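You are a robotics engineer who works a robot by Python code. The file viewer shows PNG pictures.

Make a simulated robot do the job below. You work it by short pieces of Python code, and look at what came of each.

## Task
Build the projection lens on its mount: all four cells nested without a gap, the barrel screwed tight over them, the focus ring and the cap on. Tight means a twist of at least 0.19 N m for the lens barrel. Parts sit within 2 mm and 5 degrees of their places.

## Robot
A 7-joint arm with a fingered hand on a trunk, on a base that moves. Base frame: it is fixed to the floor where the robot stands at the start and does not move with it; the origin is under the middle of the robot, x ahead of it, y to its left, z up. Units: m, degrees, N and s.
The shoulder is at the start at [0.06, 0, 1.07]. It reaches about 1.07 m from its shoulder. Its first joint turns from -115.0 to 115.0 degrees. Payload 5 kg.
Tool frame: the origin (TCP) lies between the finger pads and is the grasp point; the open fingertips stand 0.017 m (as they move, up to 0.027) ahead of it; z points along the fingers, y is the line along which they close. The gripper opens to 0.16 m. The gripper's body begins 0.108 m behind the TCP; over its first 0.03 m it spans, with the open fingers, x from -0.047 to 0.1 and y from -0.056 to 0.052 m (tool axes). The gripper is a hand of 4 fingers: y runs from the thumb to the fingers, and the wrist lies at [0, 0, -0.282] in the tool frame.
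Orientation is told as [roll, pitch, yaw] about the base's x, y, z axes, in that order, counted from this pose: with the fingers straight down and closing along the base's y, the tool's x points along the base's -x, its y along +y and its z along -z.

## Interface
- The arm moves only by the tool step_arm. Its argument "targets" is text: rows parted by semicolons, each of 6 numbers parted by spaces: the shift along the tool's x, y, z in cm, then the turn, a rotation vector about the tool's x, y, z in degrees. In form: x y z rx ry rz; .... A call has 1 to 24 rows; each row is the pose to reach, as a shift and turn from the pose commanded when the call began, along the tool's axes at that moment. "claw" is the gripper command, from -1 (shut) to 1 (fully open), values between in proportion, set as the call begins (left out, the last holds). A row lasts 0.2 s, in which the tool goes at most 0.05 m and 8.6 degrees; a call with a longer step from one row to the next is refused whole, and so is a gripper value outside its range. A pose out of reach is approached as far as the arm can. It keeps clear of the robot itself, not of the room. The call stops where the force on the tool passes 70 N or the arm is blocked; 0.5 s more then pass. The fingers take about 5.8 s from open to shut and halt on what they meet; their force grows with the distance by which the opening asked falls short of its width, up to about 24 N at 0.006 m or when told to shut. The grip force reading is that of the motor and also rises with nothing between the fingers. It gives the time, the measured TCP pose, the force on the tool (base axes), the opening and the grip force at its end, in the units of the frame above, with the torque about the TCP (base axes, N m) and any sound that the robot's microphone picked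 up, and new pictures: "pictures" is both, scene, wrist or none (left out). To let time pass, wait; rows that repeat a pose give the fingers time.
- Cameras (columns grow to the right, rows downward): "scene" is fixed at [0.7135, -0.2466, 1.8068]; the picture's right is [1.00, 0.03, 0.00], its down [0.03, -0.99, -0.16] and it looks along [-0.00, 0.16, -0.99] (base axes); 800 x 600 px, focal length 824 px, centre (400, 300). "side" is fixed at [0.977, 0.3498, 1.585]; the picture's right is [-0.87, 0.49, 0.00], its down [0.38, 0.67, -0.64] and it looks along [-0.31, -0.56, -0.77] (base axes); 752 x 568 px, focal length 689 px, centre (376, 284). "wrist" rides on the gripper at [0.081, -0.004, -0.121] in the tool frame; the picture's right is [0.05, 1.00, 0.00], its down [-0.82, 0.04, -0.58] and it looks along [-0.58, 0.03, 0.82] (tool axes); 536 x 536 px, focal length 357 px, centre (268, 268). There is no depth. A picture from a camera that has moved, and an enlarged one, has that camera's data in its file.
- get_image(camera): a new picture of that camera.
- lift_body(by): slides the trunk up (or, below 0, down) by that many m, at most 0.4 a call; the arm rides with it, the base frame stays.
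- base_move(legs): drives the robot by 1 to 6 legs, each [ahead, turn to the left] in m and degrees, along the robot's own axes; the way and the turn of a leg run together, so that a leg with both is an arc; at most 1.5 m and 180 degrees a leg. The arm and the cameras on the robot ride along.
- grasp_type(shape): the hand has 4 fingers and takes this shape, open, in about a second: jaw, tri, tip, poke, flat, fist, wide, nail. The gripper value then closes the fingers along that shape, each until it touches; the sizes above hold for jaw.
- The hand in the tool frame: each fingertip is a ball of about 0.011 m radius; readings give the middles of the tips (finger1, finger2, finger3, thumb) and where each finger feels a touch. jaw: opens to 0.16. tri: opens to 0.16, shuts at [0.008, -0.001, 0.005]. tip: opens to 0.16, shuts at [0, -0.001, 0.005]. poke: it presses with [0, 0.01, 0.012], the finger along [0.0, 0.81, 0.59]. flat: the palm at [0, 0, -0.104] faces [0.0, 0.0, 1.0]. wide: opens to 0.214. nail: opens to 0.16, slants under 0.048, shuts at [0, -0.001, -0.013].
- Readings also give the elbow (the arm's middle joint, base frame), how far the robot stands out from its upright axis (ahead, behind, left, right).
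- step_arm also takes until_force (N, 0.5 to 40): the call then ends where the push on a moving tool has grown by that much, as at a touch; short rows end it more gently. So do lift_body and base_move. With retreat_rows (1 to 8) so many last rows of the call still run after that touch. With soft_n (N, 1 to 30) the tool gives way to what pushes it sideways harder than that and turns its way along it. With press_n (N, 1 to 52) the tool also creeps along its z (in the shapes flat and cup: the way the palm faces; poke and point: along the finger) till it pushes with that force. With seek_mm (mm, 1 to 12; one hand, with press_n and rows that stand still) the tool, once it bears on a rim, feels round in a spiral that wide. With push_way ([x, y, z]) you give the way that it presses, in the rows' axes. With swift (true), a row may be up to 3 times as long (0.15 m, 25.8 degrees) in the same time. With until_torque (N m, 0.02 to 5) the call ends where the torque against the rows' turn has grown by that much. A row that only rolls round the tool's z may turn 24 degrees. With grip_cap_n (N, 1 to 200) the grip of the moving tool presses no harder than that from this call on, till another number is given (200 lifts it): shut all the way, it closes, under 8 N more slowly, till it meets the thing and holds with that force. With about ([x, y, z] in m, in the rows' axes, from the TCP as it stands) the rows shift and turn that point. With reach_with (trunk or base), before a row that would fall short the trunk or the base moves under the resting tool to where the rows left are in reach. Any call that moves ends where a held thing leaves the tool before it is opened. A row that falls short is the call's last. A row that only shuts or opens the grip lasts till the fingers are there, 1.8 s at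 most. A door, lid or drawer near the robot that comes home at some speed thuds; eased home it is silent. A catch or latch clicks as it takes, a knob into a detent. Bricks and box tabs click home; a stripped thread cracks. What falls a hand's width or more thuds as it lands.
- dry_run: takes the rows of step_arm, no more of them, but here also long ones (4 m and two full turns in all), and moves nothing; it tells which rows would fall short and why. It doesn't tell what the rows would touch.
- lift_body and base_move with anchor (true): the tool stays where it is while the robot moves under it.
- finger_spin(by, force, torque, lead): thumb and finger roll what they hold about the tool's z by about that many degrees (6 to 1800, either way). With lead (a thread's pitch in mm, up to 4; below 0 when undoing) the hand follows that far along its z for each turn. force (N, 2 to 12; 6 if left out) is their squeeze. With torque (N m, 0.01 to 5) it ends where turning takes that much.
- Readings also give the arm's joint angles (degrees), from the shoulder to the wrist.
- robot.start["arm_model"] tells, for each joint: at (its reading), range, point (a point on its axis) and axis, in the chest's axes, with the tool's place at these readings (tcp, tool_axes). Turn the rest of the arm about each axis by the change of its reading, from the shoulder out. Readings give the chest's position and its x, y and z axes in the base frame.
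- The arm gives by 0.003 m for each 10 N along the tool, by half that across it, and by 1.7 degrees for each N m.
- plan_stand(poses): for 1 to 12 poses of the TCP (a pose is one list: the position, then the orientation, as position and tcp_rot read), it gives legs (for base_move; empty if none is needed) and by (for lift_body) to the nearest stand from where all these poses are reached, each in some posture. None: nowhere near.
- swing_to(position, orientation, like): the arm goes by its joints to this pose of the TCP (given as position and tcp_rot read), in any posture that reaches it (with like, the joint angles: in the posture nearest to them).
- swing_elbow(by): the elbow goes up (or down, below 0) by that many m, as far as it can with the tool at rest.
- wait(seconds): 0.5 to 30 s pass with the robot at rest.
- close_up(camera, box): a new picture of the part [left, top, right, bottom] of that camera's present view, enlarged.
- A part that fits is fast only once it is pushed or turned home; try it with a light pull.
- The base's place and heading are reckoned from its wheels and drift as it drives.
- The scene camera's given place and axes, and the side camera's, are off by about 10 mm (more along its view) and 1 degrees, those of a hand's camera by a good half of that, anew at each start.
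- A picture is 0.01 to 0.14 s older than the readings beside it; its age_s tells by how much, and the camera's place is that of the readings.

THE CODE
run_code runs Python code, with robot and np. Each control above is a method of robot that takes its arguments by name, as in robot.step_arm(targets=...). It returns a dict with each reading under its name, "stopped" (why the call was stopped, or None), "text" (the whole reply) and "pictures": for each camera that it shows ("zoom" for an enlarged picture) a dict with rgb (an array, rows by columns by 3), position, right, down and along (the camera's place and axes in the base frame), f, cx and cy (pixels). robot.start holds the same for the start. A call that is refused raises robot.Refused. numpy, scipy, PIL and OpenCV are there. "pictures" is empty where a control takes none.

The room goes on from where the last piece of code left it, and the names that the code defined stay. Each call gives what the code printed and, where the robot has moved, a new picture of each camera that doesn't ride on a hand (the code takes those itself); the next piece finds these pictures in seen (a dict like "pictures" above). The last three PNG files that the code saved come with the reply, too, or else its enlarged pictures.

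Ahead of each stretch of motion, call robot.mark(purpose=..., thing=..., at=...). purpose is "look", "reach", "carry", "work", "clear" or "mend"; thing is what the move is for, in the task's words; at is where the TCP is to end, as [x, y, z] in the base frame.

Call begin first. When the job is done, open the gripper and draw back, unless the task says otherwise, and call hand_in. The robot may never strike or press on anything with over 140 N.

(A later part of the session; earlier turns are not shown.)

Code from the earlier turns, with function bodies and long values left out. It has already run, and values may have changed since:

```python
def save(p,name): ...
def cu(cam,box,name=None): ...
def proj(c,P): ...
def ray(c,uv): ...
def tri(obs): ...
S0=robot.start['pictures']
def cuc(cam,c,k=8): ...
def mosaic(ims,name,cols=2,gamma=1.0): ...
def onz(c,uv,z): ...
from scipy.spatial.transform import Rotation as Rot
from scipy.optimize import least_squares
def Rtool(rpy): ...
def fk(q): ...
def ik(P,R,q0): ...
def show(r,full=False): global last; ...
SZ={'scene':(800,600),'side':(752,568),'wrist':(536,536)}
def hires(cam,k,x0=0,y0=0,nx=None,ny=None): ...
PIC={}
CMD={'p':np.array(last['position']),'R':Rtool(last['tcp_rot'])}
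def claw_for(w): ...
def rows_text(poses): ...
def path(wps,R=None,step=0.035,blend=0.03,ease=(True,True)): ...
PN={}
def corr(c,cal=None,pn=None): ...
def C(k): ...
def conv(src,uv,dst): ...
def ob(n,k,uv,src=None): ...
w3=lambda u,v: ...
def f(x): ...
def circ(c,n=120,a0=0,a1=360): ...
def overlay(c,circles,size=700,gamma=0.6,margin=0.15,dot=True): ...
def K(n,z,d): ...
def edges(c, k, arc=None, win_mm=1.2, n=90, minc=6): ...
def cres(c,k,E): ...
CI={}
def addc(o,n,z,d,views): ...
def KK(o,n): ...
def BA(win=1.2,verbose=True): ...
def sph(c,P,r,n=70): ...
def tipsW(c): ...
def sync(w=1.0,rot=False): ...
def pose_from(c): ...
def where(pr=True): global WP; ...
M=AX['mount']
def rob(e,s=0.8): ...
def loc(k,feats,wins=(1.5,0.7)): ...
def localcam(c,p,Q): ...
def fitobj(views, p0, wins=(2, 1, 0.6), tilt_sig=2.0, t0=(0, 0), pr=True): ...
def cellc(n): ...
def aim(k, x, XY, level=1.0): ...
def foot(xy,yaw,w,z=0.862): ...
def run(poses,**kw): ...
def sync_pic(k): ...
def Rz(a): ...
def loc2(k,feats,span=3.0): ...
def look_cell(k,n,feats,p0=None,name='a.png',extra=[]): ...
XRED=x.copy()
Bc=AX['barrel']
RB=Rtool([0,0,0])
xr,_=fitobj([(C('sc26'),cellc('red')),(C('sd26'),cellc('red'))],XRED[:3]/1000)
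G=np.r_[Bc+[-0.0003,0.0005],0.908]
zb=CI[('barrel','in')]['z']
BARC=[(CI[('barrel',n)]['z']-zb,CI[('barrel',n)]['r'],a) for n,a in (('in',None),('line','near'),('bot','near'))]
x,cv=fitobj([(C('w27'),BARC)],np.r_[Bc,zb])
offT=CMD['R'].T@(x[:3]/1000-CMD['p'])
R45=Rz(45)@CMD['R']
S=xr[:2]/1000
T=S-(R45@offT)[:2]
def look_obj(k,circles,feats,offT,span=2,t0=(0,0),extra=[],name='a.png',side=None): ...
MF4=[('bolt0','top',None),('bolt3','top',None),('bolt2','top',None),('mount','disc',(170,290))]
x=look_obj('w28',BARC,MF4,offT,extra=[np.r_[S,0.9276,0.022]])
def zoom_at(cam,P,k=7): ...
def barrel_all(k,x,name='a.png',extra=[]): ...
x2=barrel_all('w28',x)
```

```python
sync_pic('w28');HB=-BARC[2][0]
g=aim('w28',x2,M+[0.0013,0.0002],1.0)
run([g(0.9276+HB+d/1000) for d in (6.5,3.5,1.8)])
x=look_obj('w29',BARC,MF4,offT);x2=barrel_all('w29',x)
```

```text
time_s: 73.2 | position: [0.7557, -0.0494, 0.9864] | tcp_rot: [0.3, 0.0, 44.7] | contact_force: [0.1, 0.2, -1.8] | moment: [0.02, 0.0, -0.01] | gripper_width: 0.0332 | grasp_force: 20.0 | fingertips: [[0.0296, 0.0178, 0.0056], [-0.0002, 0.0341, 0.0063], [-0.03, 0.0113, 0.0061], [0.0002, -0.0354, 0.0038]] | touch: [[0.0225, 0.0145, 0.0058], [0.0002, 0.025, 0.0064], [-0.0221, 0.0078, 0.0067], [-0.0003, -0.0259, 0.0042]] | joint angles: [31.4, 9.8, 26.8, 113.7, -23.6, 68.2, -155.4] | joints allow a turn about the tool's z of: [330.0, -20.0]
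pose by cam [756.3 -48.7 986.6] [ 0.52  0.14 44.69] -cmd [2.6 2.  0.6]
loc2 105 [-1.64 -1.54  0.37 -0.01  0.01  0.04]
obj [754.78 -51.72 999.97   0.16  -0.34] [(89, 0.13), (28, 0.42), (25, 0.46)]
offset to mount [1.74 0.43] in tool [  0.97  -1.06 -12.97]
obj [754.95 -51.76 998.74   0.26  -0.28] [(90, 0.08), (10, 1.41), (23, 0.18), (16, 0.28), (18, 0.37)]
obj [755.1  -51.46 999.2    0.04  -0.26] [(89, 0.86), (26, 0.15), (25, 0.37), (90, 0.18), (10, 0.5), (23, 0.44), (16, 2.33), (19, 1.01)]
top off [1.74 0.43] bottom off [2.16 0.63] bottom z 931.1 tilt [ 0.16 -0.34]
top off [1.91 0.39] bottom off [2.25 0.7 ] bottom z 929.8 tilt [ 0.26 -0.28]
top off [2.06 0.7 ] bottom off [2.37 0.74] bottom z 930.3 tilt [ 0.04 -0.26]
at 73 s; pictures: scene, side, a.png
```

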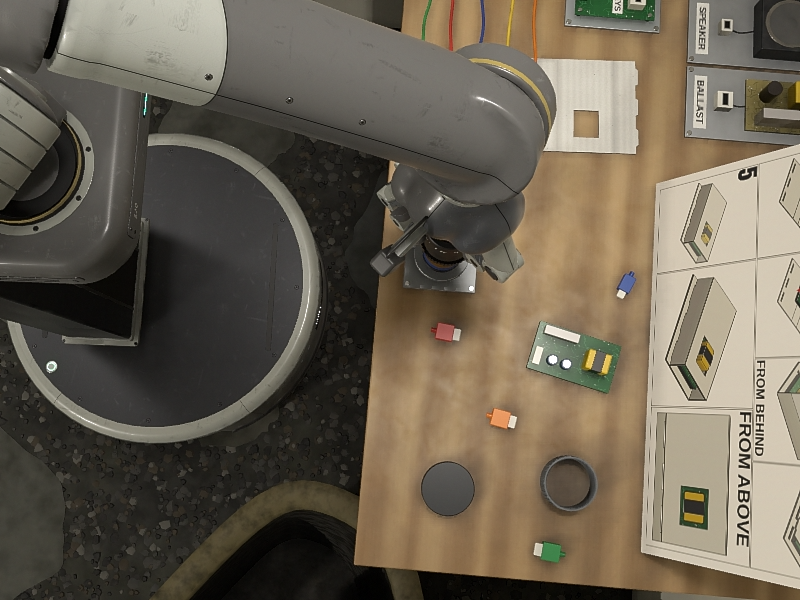

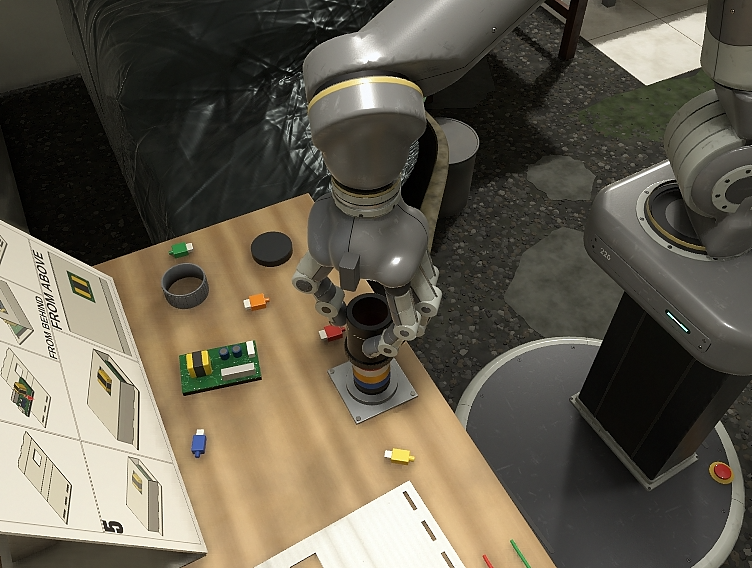

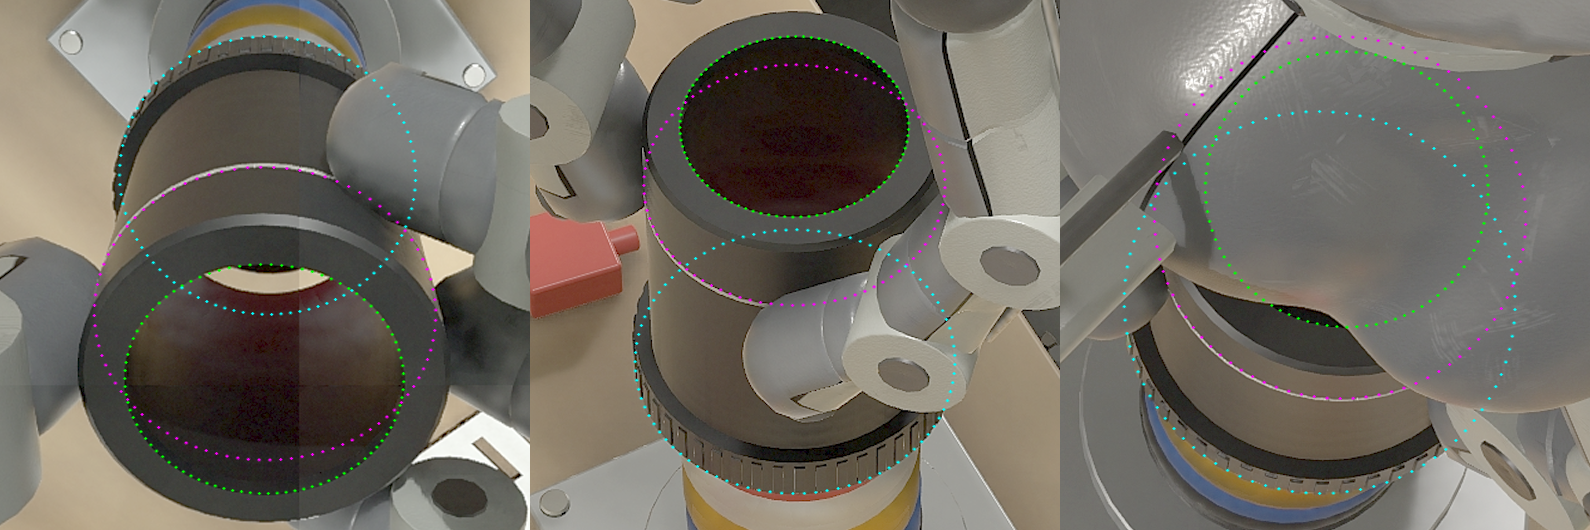

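```python
sync_pic('w29');P0=CMD['p'].copy();Rb=CMD['R'].copy()
zs=[928.3,926.3,924,921,917,912,907,902,897,892,887,882,878,875,872,870,868,866,864.5,863,861.5,860]
rows=[(P0+np.array([np.interp(z,[885,920,928.3],[-2.2,-0.9,-0.7]),-0.55,z-930.2])/1000,Rb) for z in zs]
run(rows,until_force=5)
x=look_obj('w30',BARC,MF4[:3],offT);x2=barrel_all('w30',x)
```

```text
time_s: 77.8 | position: [0.753, -0.0495, 0.9226] | tcp_rot: [0.3, 0.0, 44.7] | contact_force: [0.3, -0.1, -0.2] | moment: [-0.04, -0.03, 0.01] | gripper_width: 0.0336 | grasp_force: 20.4 | fingertips: [[0.0302, 0.0172, 0.0063], [0.0002, 0.0332, 0.0058], [-0.03, 0.0113, 0.0061], [0.0002, -0.0354, 0.0038]] | touch: [[0.023, 0.0138, 0.0055], [0.0, 0.0255, 0.0063], [-0.0228, 0.0081, 0.0061], [0.0, -0.0258, 0.0045]] | joint angles: [30.1, 14.9, 25.8, 118.2, -23.5, 57.3, -149.2] | joints allow a turn about the tool's z of: [360.0, -50.0] | stopped in row 21: the force on the tool changed by as much as was asked; the commanded pose now lies on the row's line, as far along as the tool got
pose by cam [753.  -49.9 922.7] [ 0.47  0.17 44.68] -cmd [0.6 0.9 5.9]
loc2 53 [-0.55 -1.01 -0.19 -0.    0.   -0.  ]
obj [752.92 -52.32 935.55   0.02   0.07] [(89, 0.13), (26, 0.36), (24, 0.57)]
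offset to mount [-0.11 -0.17] in tool [  0.7   -1.23 -13.04]
obj [752.9  -52.37 935.26   0.08   0.03] [(88, 0.11), (9, 0.43), (24, 0.26), (16, 0.29), (18, 1.12)]
obj [752.97 -52.27 935.42   0.03   0.04] [(89, 0.16), (23, 0.16), (24, 0.42), (88, 0.12), (9, 0.35), (25, 0.31), (16, 1.03), (17, 0.94)]
top off [-0.11 -0.17] bottom off [-0.2  -0.15] bottom z 866.6 tilt [0.02 0.07]
top off [-0.14 -0.21] bottom off [-0.17 -0.12] bottom z 866.4 tilt [0.08 0.03]
top off [-0.07 -0.12] bottom off [-0.12 -0.08] bottom z 866.5 tilt [0.03 0.04]
at 78 s; pictures: scene, side, a.png
```

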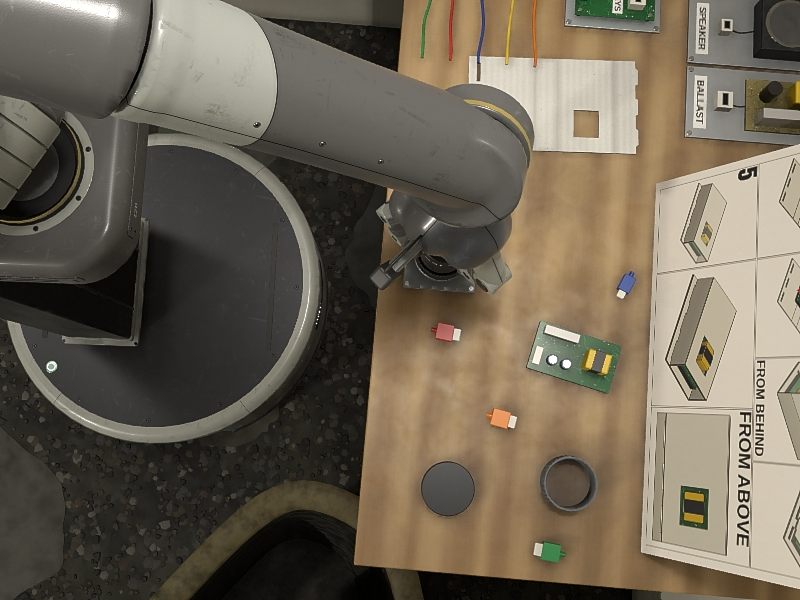

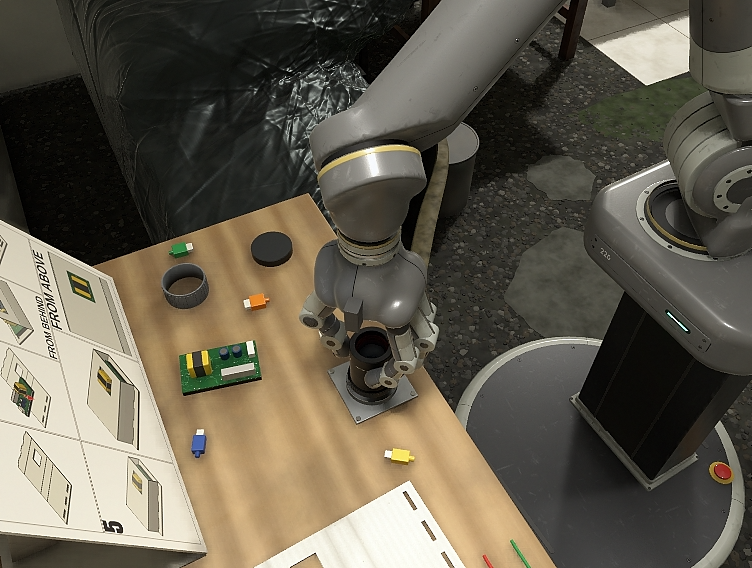

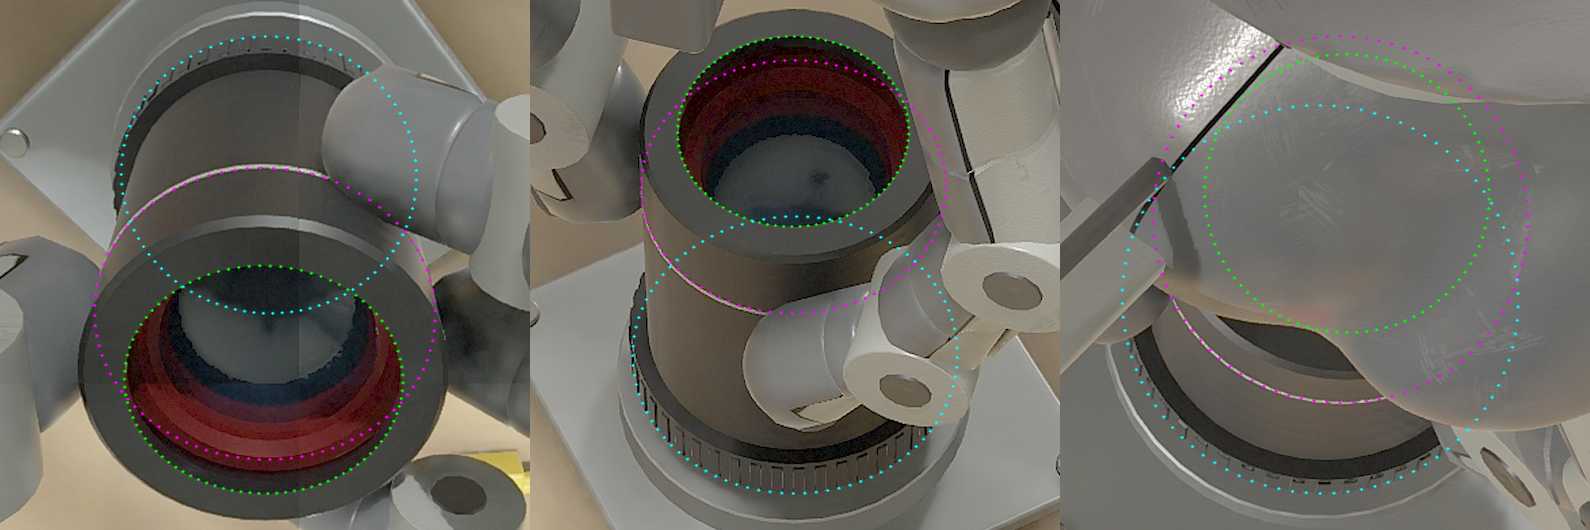

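```python
sync_pic('w30')
CT=np.array([0.0015,0.0,0.006])
def turn_rows(angles):
    c=CMD['p']+CMD['R']@CT
    return [(c+Rz(-a)@(CMD['p']-c),Rz(-a)@CMD['R']) for a in angles]
robot.mark(purpose='work',thing='lens barrel',at=[float(M[0]),float(M[1]),0.918])
rows=turn_rows(np.cumsum([4]+[8.4]*23))
print(robot.dry_run(targets=rows_text(rows))['text'])
r=run(rows,press_n=4,until_torque=0.14,grip_cap_n=12)
```

```text
would fall short: row 22, 23, 24 (row 22: joint 7 at its end (1 is at the shoulder); short by 0.001 m and 125.0 degrees; another posture of the arm reaches the last pose; with reach_with the robot looks for a place from which the rows are in reach)
fingertips at the last pose, as now bent (base frame): [[0.785, -0.052, 0.916], [0.765, -0.08, 0.916], [0.729, -0.075, 0.916], [0.734, -0.02, 0.918]]
time_s: 83.0 | position: [0.7512, -0.0521, 0.9223] | tcp_rot: [0.3, -0.1, -152.4] | contact_force: [-1.0, -0.2, 2.7] | moment: [-0.03, 0.03, 0.04] | gripper_width: 0.0335 | grasp_force: 12.3 | fingertips: [[0.0294, 0.0183, 0.0062], [0.0001, 0.0333, 0.0054], [-0.0301, 0.0112, 0.0073], [0.0002, -0.0354, 0.0038]] | touch: [[0.0233, 0.0151, 0.0064], [-0.0011, 0.0257, 0.0068], [-0.0235, 0.0094, 0.0065], [-0.0005, -0.0252, 0.0048]] | joint angles: [3.5, 13.1, -3.7, 119.0, -14.2, 55.8, 40.3] | joints allow a turn about the tool's z of: [140.0, -220.0]
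pose by cam [751.5 -52.8 923.2] [   0.44   -0.13 -152.4 ] -cmd [ 1.5 -0.2  0.7]
at 83 s; pictures: scene, side
```

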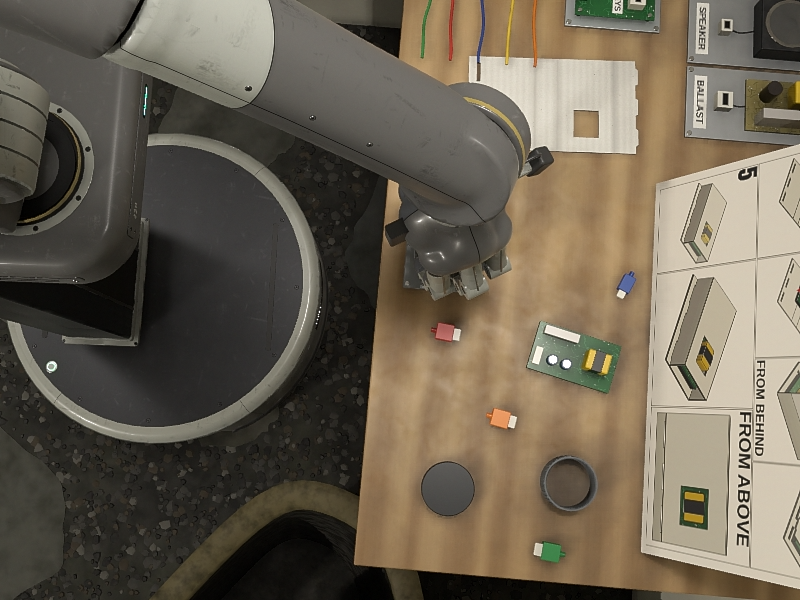

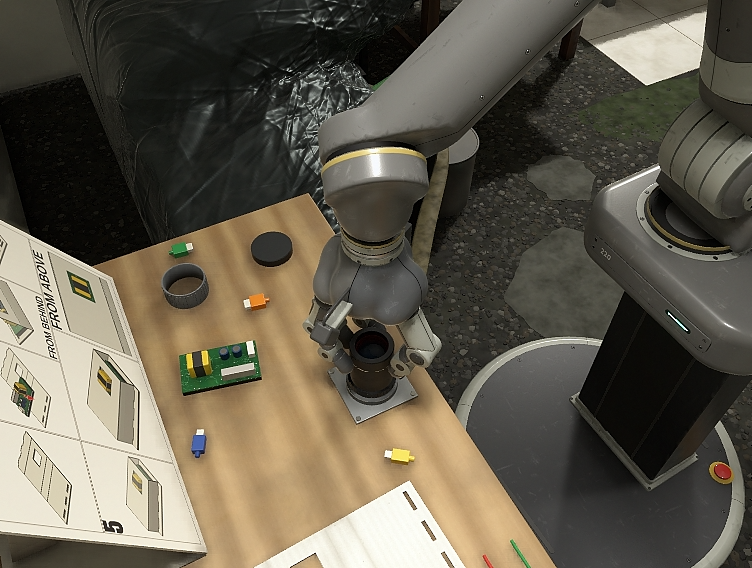

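```python
def barrel_side(z0,name='a.png',arc=(10,110)):
    a=zoom_at('side',np.r_[M,0.895],6)
    best=None
    for z in z0+np.array([0,-.001,-.002,-.003]):
        x,cv=fitobj([(a,[(BARC[0][0],BARC[0][1],None),(BARC[1][0],BARC[1][1],arc),(BARC[2][0],BARC[2][1],arc)])],np.r_[M,z],wins=(0.8,0.5),tilt_sig=0.5,pr=False)
        E=edges(a,np.r_[x[:3]/1000,BARC[0][1]],None,0.4);s=(np.abs(cres(a,np.r_[x[:3]/1000,BARC[0][1]],E))<0.5).sum() if len(E) else 0
        if best is None or s>best[0]: best=(s,x,cv,E)
    s,x,cv,E=best
    zz=least_squares(lambda z:rob(cres(a,np.r_[M+[-.00012,-.00018],z[0]/1000,BARC[0][1]],E)),[x[2]]).x
    print('barrel top',x.round(2),s,'z on axis',zz.round(2))
    mosaic([a],name,1,0.5);return x
xb=barrel_side(0.9354)
```

```text
barrel top [753.2  -51.83 935.3    0.06   0.01] 82 z on axis [934.51]
at 83 s; pictures: a.png
```

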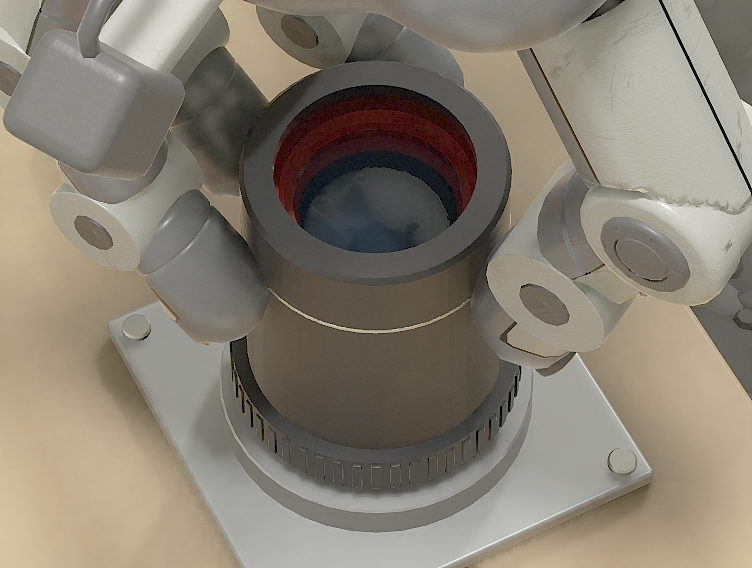

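```python
rows=turn_rows(np.cumsum([5]+[8.4]*14+[4]))
r=run(rows,press_n=4,until_torque=0.14)
xb=barrel_side(0.9345)
```

```text
time_s: 86.7 | position: [0.7525, -0.0504, 0.9206] | tcp_rot: [0.6, -0.1, 81.0] | contact_force: [-0.4, -0.3, 2.0] | moment: [0.0, 0.0, 0.09] | gripper_width: 0.034 | grasp_force: 11.5 | fingertips: [[0.0294, 0.0183, 0.0062], [0.0001, 0.0333, 0.0054], [-0.0301, 0.0112, 0.0073], [0.0002, -0.0354, 0.0038]] | touch: [[0.0226, 0.0148, 0.0061], [0.0005, 0.0263, 0.006], [-0.0235, 0.0086, 0.0073], [-0.0002, -0.0251, 0.0046]] | joint angles: [-14.0, 14.7, -23.2, 118.3, -7.5, 57.1, 160.3] | joints allow a turn about the tool's z of: [120.0, -350.0]
pose by cam [752.5 -50.7 922. ] [ 0.58 -0.04 80.99] -cmd [ 0.9 -0.3 -0.5]
barrel top [753.29 -51.63 935.1    0.06   0.01] 79 z on axis [933.97]
at 87 s; pictures: scene, side, a.png
```

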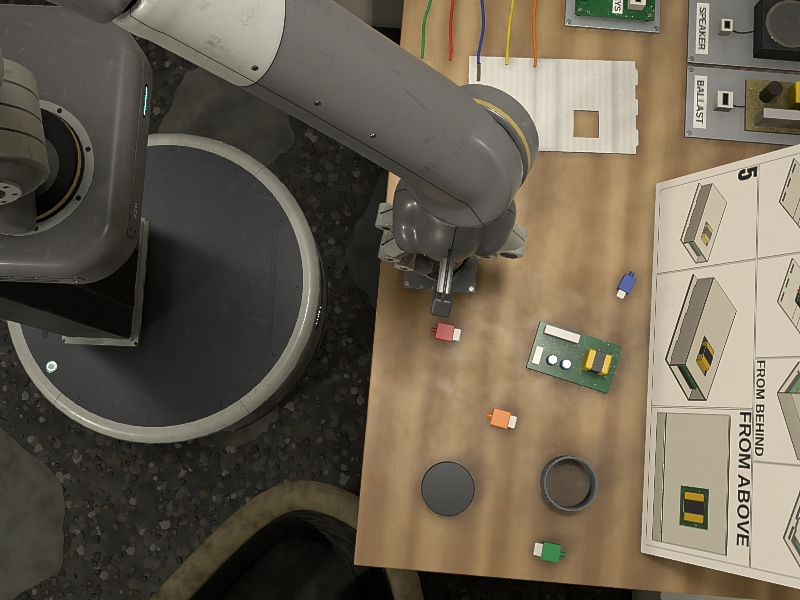

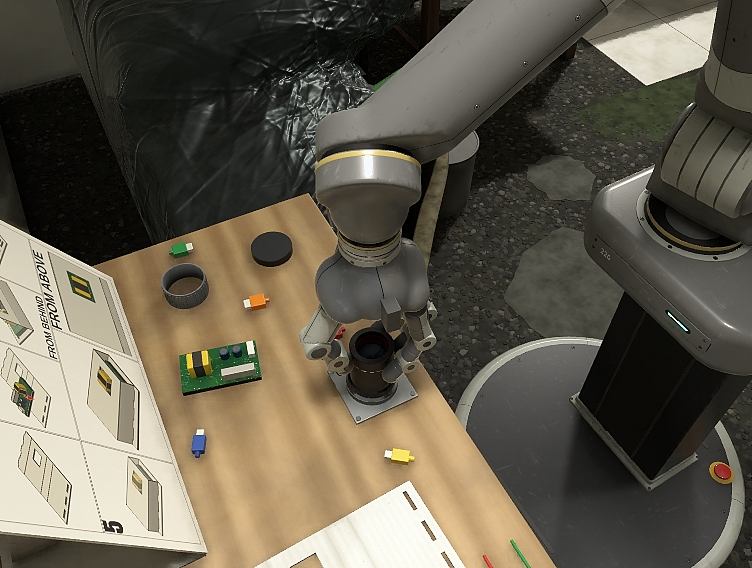

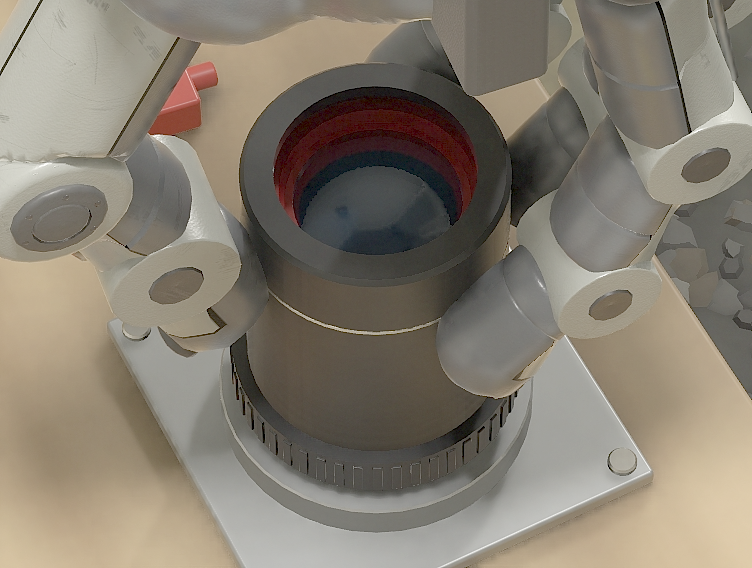

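```python
def rows_text(poses):
    out=[];prev=np.zeros(3)
    for p,R in poses:
        d=CMD['R'].T@(np.asarray(p)-CMD['p'])*100
        rv=Rot.from_matrix(CMD['R'].T@R).as_rotvec(degrees=True);n=np.linalg.norm(rv)
        if n>1e-6: rv=min((rv*(n+360*k)/n for k in (-1,0,1)),key=lambda v:np.linalg.norm(v-prev))
        prev=rv
        out.append(' '.join('%.4f'%(v+0.0) for v in np.r_[d,rv].round(4)))
    return '; '.join(out)
A=np.array([0.7523,-0.0515])
CMD['p'],CMD['R']=where(False);CMD['p']=(CMD['p']+np.array(last['position']))/2-[0,0,0.0008]
robot.mark(purpose='work',thing='lens barrel',at=[float(A[0]),float(A[1]),0.921])
P=np.r_[A,0.9205]
run([(CMD['p'],CMD['R']),(P,Rtool([0,0,87]))],claw=claw_for(0.063))
back=np.cumsum([14]+[23.5]*12+[14,6])
rows=[(P,Rtool([0,0,87+a])) for a in back]
print(robot.dry_run(targets=rows_text(rows))['text'],back[-1])
```

```text
time_s: 88.3 | position: [0.7526, -0.0502, 0.9203] | tcp_rot: [0.0, 0.2, 87.1] | contact_force: [0.1, -0.7, 0.0] | moment: [-0.02, -0.02, 0.01] | gripper_width: 0.0635 | grasp_force: 0.1 | fingertips: [[0.0304, 0.0422, 0.006], [0.0007, 0.0423, 0.006], [-0.0299, 0.0416, 0.0074], [-0.0005, -0.0455, 0.0041]] | joint angles: [-13.5, 14.4, -22.3, 118.7, -7.9, 56.2, 155.3] | joints allow a turn about the tool's z of: [20.0, -360.0]
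pose by cam [752.9 -49.6 920.9] [ 0.01  0.21 87.11] -cmd [0.6 1.9 0.4]
every row is in reach
fingertips at the last pose, as now bent (base frame): [[0.701, -0.04, 0.915], [0.723, -0.019, 0.914], [0.746, 0.0, 0.913], [0.783, -0.083, 0.917]] 316.0
at 88 s; pictures: scene, side
```

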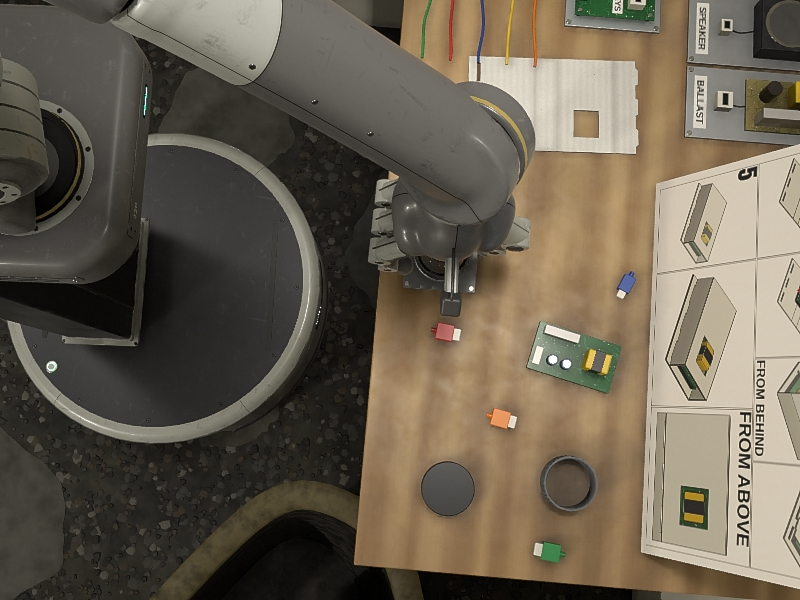

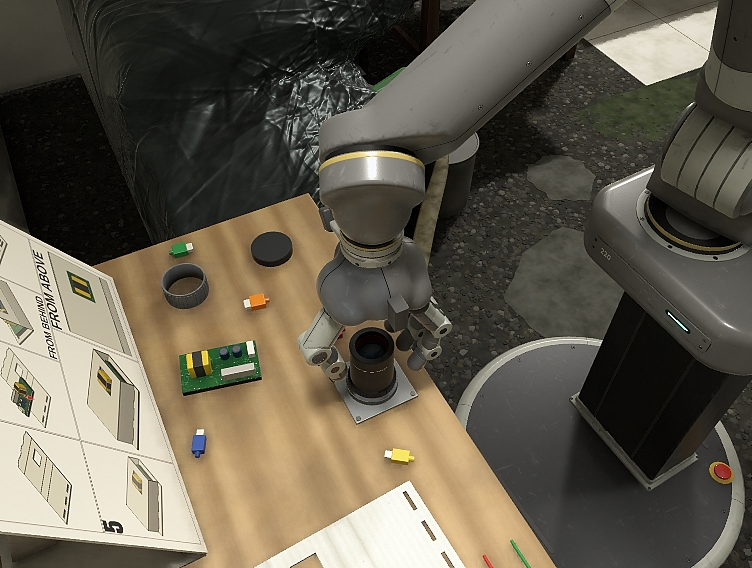

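```python
back=np.cumsum([16]+[23.5]*12+[18,8])
rows=[(P,Rtool([0,0,87+a])) for a in back]
run(rows)
offT=np.array([0,0,-0.0135])
x=look_obj('w31',BARC,MF4[:3],offT)
```

```text
time_s: 91.9 | position: [0.7525, -0.05, 0.9197] | tcp_rot: [-0.2, 0.1, 51.4] | contact_force: [-0.2, 0.1, 0.7] | moment: [-0.01, -0.02, 0.06] | gripper_width: 0.0635 | grasp_force: 0.0 | fingertips: [[0.0304, 0.0422, 0.006], [0.0007, 0.0423, 0.006], [-0.0302, 0.0426, 0.007], [-0.0005, -0.0455, 0.0041]] | joint angles: [27.6, 14.3, 23.3, 119.0, -22.8, 55.9, -155.7] | joints allow a turn about the tool's z of: [360.0, -20.0]
pose by cam [751.4 -50.7 920.9] [-0.21  0.23 51.51] -cmd [-0.9  0.8  0.4]
loc2 75 [ 0.05 -0.13  0.05 -0.01 -0.    0.01]
obj [752.83 -52.22 934.61  -0.06   0.11] [(86, 0.14), (29, 0.17), (29, 0.39)]
offset to mount [-0.21 -0.07] in tool [  0.3   -2.02 -13.69]
at 92 s; pictures: scene, side, a.png
```

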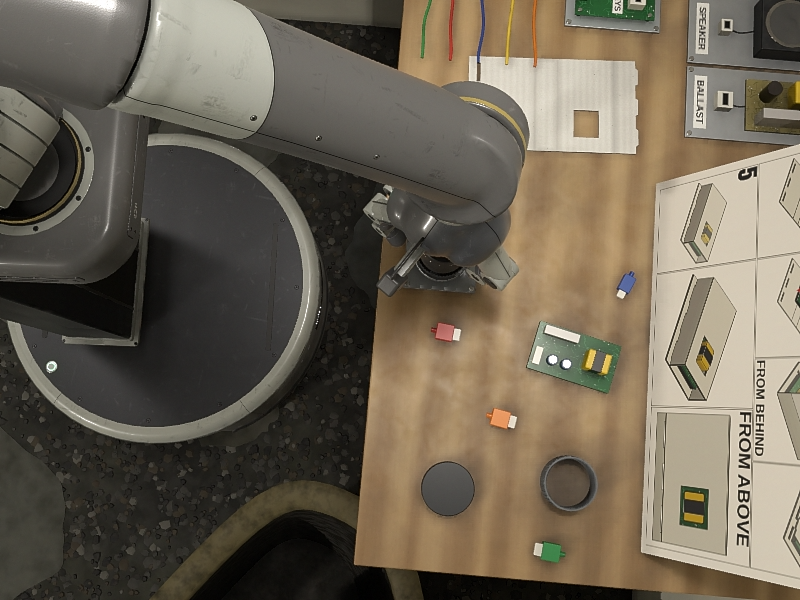

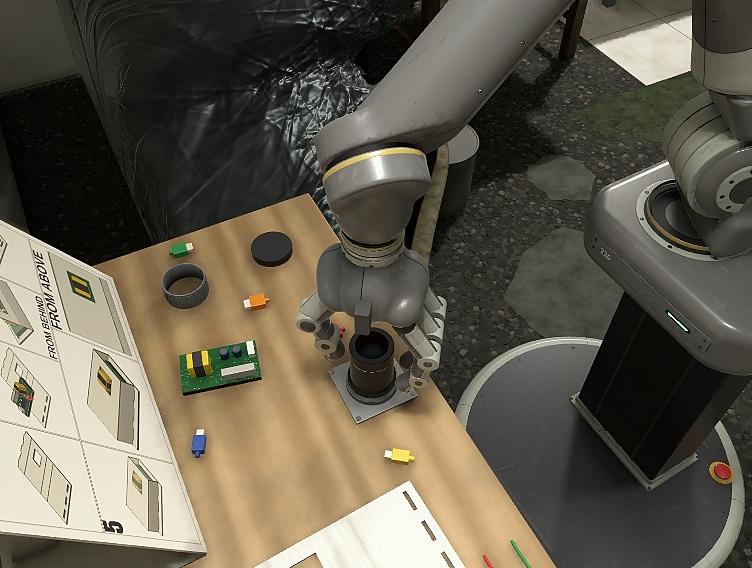

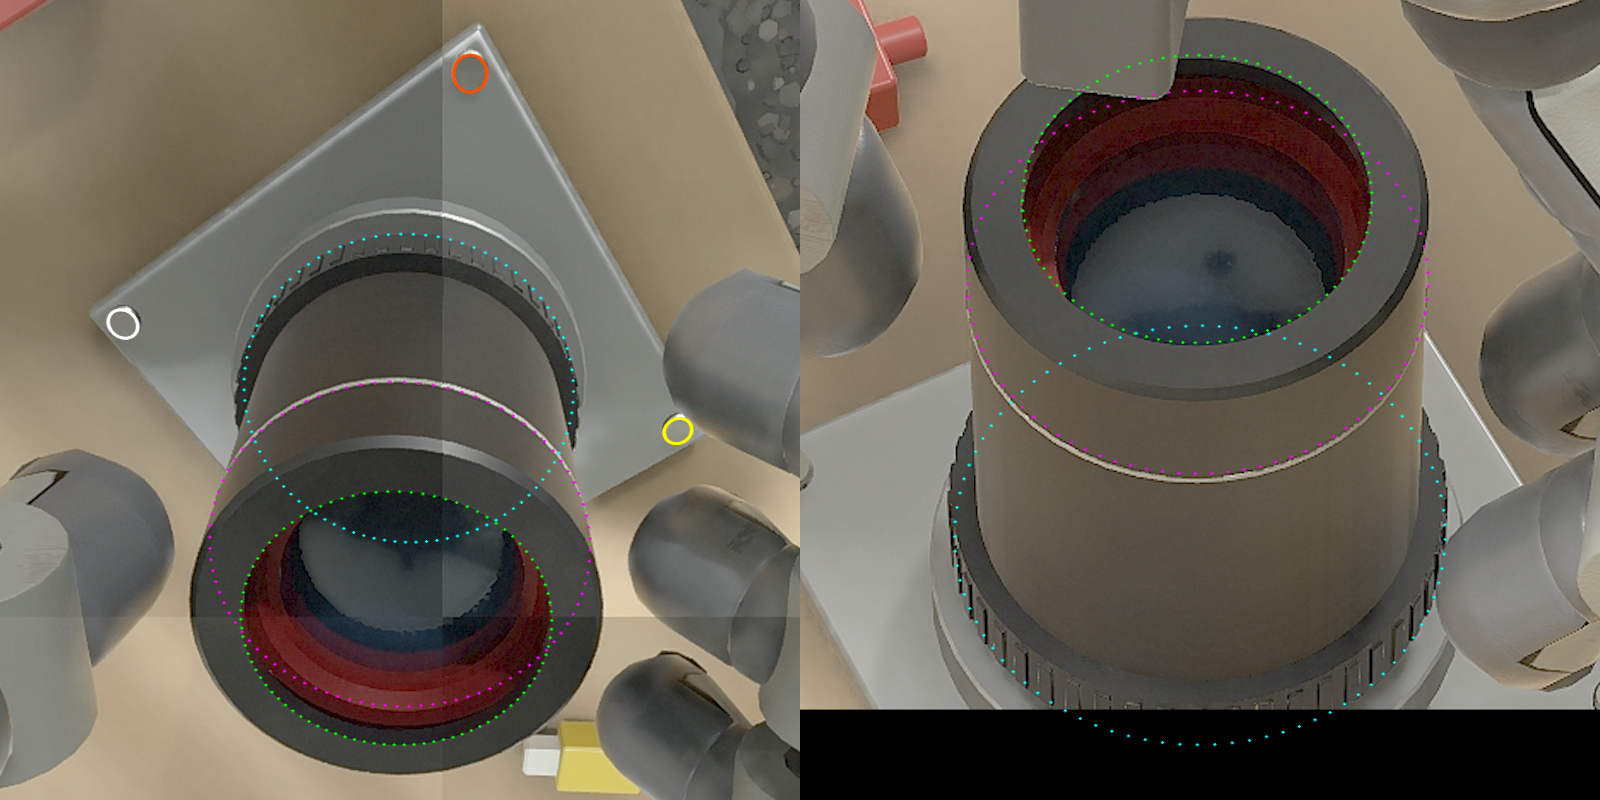

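```python
P=P+[-0.0001,-0.0013,0];CT=np.array([0,0,0.006])
run([(P,CMD['R'])]*2,claw=-1,grip_cap_n=10)
r=run(turn_rows(np.cumsum([5]+[10]*23)),press_n=2,until_torque=0.15)
xb=barrel_side(0.934)
```

```text
time_s: 92.8 | position: [0.7513, -0.0511, 0.9212] | tcp_rot: [-0.4, 0.1, 51.2] | contact_force: [0.8, 0.1, 1.0] | moment: [0.02, 0.0, 0.03] | gripper_width: 0.0449 | grasp_force: 0.1 | fingertips: [[0.03, 0.0317, 0.0058], [-0.0002, 0.0347, 0.0068], [-0.0295, 0.0308, 0.0072], [0.0, -0.0366, 0.0042]] | touch: [-, [-0.0011, 0.0255, 0.0072], -, [0.0012, -0.0255, 0.0039]] | joint angles: [27.6, 14.4, 23.2, 119.0, -22.8, 55.9, -155.5] | joints allow a turn about the tool's z of: [360.0, -20.0]
pose by cam [752.  -51.1 919.7] [-0.16  0.18 51.14] -cmd [-0.2  1.7 -0.8]
time_s: 98.0 | position: [0.7519, -0.0512, 0.9163] | tcp_rot: [0.2, -0.1, 175.9] | contact_force: [0.1, -3.6, 1.4] | moment: [-0.02, -0.05, 0.05] | gripper_width: 0.0354 | grasp_force: 10.3 | fingertips: [[0.0306, 0.0144, 0.0049], [0.0002, 0.0345, 0.0059], [-0.031, 0.0151, 0.0072], [-0.0002, -0.0357, 0.0032]] | touch: [[0.0231, 0.012, 0.0059], [0.0004, 0.0255, 0.0059], [-0.0215, 0.0119, 0.0067], [0.0002, -0.0263, 0.004]] | joint angles: [-4.3, 14.1, -12.3, 119.0, -10.9, 55.1, 69.6] | joints allow a turn about the tool's z of: [110.0, -280.0]
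pose by cam [753.5 -50.9 916.9] [  0.15  -0.13 175.89] -cmd [ 1.3  1.9 -3.6]
barrel top [753.04 -52.18 933.35  -0.03  -0.01] 38 z on axis [933.11]
at 98 s; pictures: scene, side, a.png
```

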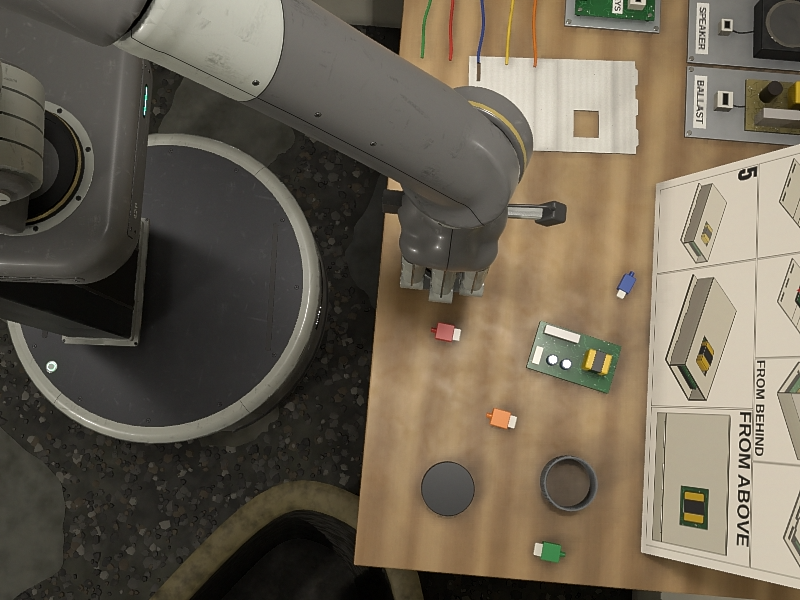

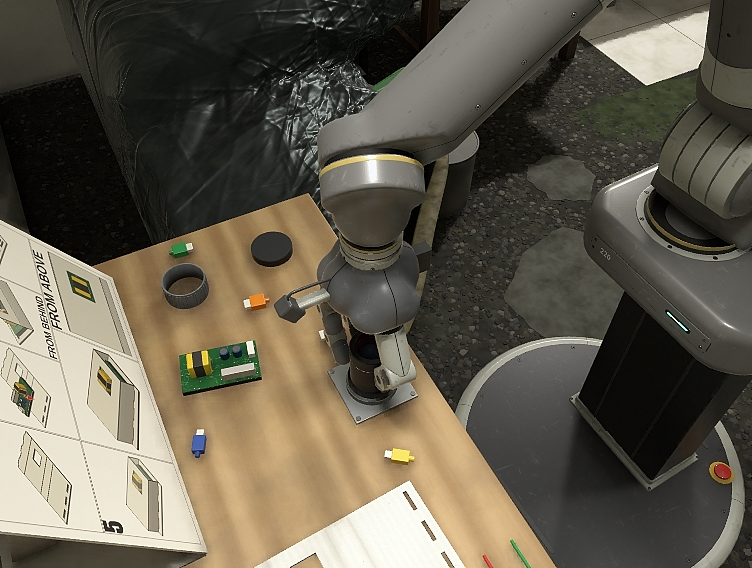

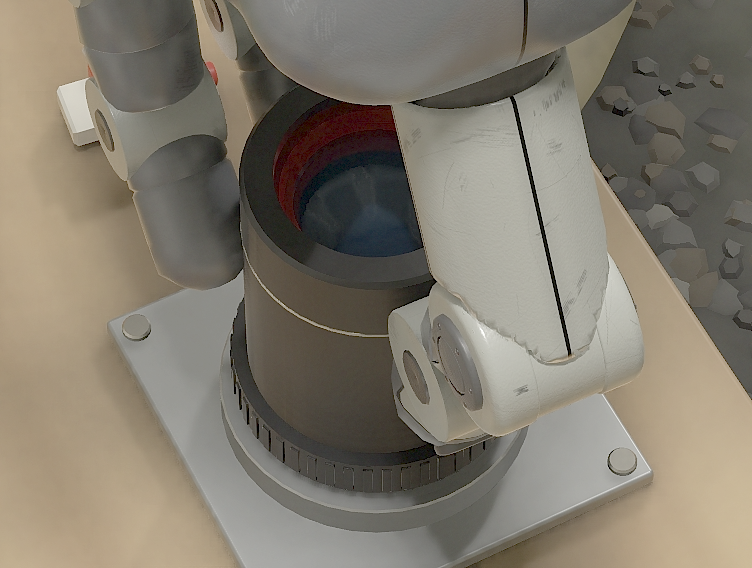

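```python
CMD['p'][2]=0.9163
rows=[(p+[0,-0.0005,0],R) for p,R in turn_rows(np.cumsum([5]+[8.4]*11+[4]))]
r=run(rows,press_n=2,until_torque=0.15)
xb=barrel_side(0.9335)
```

```text
time_s: 101.1 | position: [0.752, -0.0507, 0.9152] | tcp_rot: [0.1, 0.0, 74.4] | contact_force: [-1.1, -0.4, 2.7] | moment: [-0.02, 0.03, 0.05] | gripper_width: 0.0354 | grasp_force: 10.3 | fingertips: [[0.0306, 0.0144, 0.0049], [0.0002, 0.0345, 0.0059], [-0.0301, 0.0149, 0.0065], [-0.0002, -0.0357, 0.0032]] | touch: [[0.0231, 0.0118, 0.0048], [0.0002, 0.0248, 0.0059], [-0.0211, 0.0121, 0.0062], [0.0003, -0.0259, 0.0044]] | joint angles: [-19.4, 15.7, -29.5, 119.1, -4.3, 55.7, 164.9] | joints allow a turn about the tool's z of: [120.0, -360.0]
pose by cam [751.6 -50.5 914.8] [ 0.16  0.   74.37] -cmd [-0.6  2.8 -1.5]
barrel top [753.17 -51.9  933.43   0.04   0.05] 72 z on axis [932.72]
at 101 s; pictures: scene, side, a.png
```

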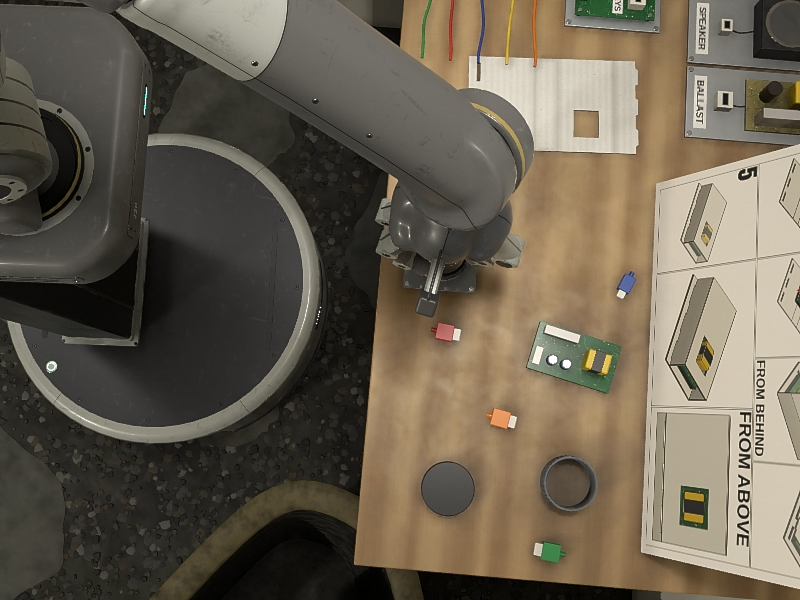

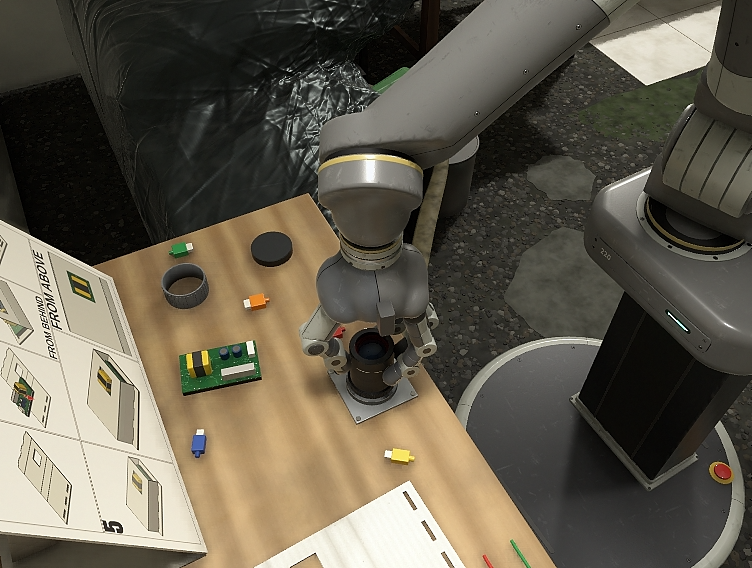

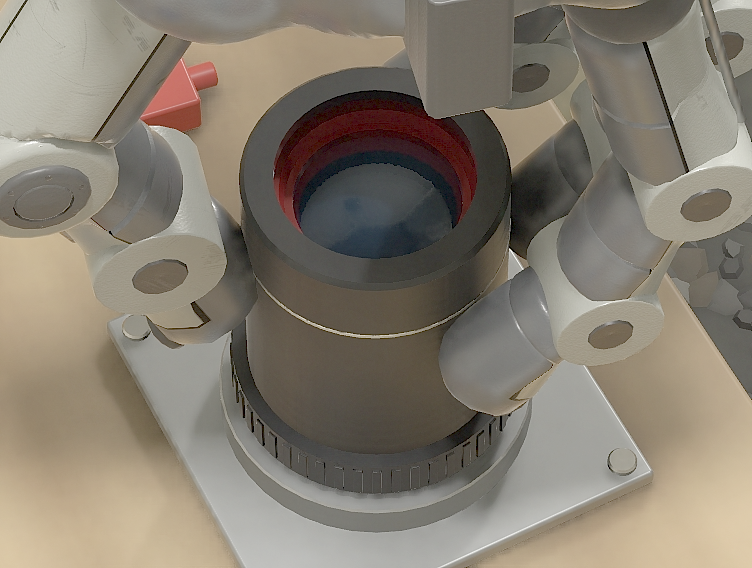

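```python
CMD['p'][2]=0.9145
run([(CMD['p'],CMD['R']),(CMD['p']+[0,0.0004,0.004],Rz(6)@CMD['R'])],claw=claw_for(0.063))
run(turn_rows(-np.cumsum([18]+[23.7]*12+[19,9])))
run([(CMD['p'],CMD['R'])],claw=-1,grip_cap_n=10)
r=run(turn_rows(np.cumsum([5]+[8.4]*23)),press_n=2,until_torque=0.15)
xb=barrel_side(0.933)
```

```text
time_s: 102.8 | position: [0.7525, -0.0502, 0.9181] | tcp_rot: [0.1, 0.0, 81.0] | contact_force: [-0.3, -0.7, 0.5] | moment: [0.04, 0.03, 0.01] | gripper_width: 0.0644 | grasp_force: 0.0 | fingertips: [[0.0294, 0.0425, 0.0058], [0.0006, 0.0419, 0.006], [-0.03, 0.0421, 0.0063], [0.0008, -0.0449, 0.0037]] | joint angles: [-18.6, 15.3, -28.5, 118.9, -5.2, 56.2, 159.0] | joints allow a turn about the tool's z of: [120.0, -350.0]
pose by cam [752.7 -51.1 919.9] [ 0.1  -0.08 80.85] -cmd [0.5 1.8 1.4]
time_s: 106.3 | position: [0.7514, -0.051, 0.9189] | tcp_rot: [-0.3, 0.4, 51.4] | contact_force: [0.2, -0.5, 0.0] | moment: [-0.01, 0.01, -0.02] | gripper_width: 0.0644 | grasp_force: 0.1 | fingertips: [[0.0294, 0.0425, 0.0058], [0.0006, 0.0419, 0.006], [-0.03, 0.0421, 0.0063], [0.0008, -0.0449, 0.0037]] | joint angles: [24.5, 14.3, 19.8, 118.9, -21.9, 55.9, -156.4] | joints allow a turn about the tool's z of: [360.0, -20.0]
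pose by cam [752.1 -49.5 919.2] [-0.09  0.42 51.28] -cmd [-0.1  3.4  0.7]
time_s: 109.4 | position: [0.7509, -0.0511, 0.9186] | tcp_rot: [0.0, 0.4, 51.0] | contact_force: [-2.5, -0.1, 0.0] | mean force: [-0.84, 0.33, 0.24] | moment: [0.04, 0.01, -0.04] | gripper_width: 0.0341 | grasp_force: 9.1 | fingertips: [[0.0304, 0.0131, 0.0071], [-0.0009, 0.0332, 0.006], [-0.03, 0.0164, 0.0058], [-0.0003, -0.0367, 0.0045]] | touch: [[0.0226, 0.0096, 0.0076], [-0.0002, 0.0245, 0.0062], [-0.022, 0.0125, 0.0058], [-0.0002, -0.0264, 0.0039]] | joint angles: [24.4, 14.3, 19.7, 119.0, -21.8, 55.9, -156.1] | joints allow a turn about the tool's z of: [360.0, -20.0]
pose by cam [752.1 -50.6 919.5] [-0.12  0.45 50.97] -cmd [-0.1  2.3  1. ]
time_s: 114.6 | position: [0.753, -0.0503, 0.9182] | tcp_rot: [0.4, -0.3, -147.5] | contact_force: [2.9, -2.2, 3.0] | moment: [-0.02, 0.0, 0.02] | gripper_width: 0.0339 | grasp_force: 10.1 | fingertips: [[0.0304, 0.0131, 0.0071], [-0.0009, 0.0332, 0.006], [-0.0305, 0.0163, 0.0072], [0.0002, -0.0358, 0.0044]] | touch: [[0.0224, 0.01, 0.0068], [-0.0004, 0.0245, 0.0063], [-0.0219, 0.013, 0.006], [-0.0002, -0.0257, 0.0041]] | joint angles: [-1.6, 13.9, -9.2, 118.9, -12.2, 55.2, 34.2] | joints allow a turn about the tool's z of: [250.0, -220.0]
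pose by cam [754.1 -51.5 918.5] [   0.38   -0.21 -147.55] -cmd [1.9 1.4 0. ]
barrel top [753.22 -51.79 932.78  -0.01   0.05] 86 z on axis [931.91]
at 115 s; pictures: scene, side, a.png
```

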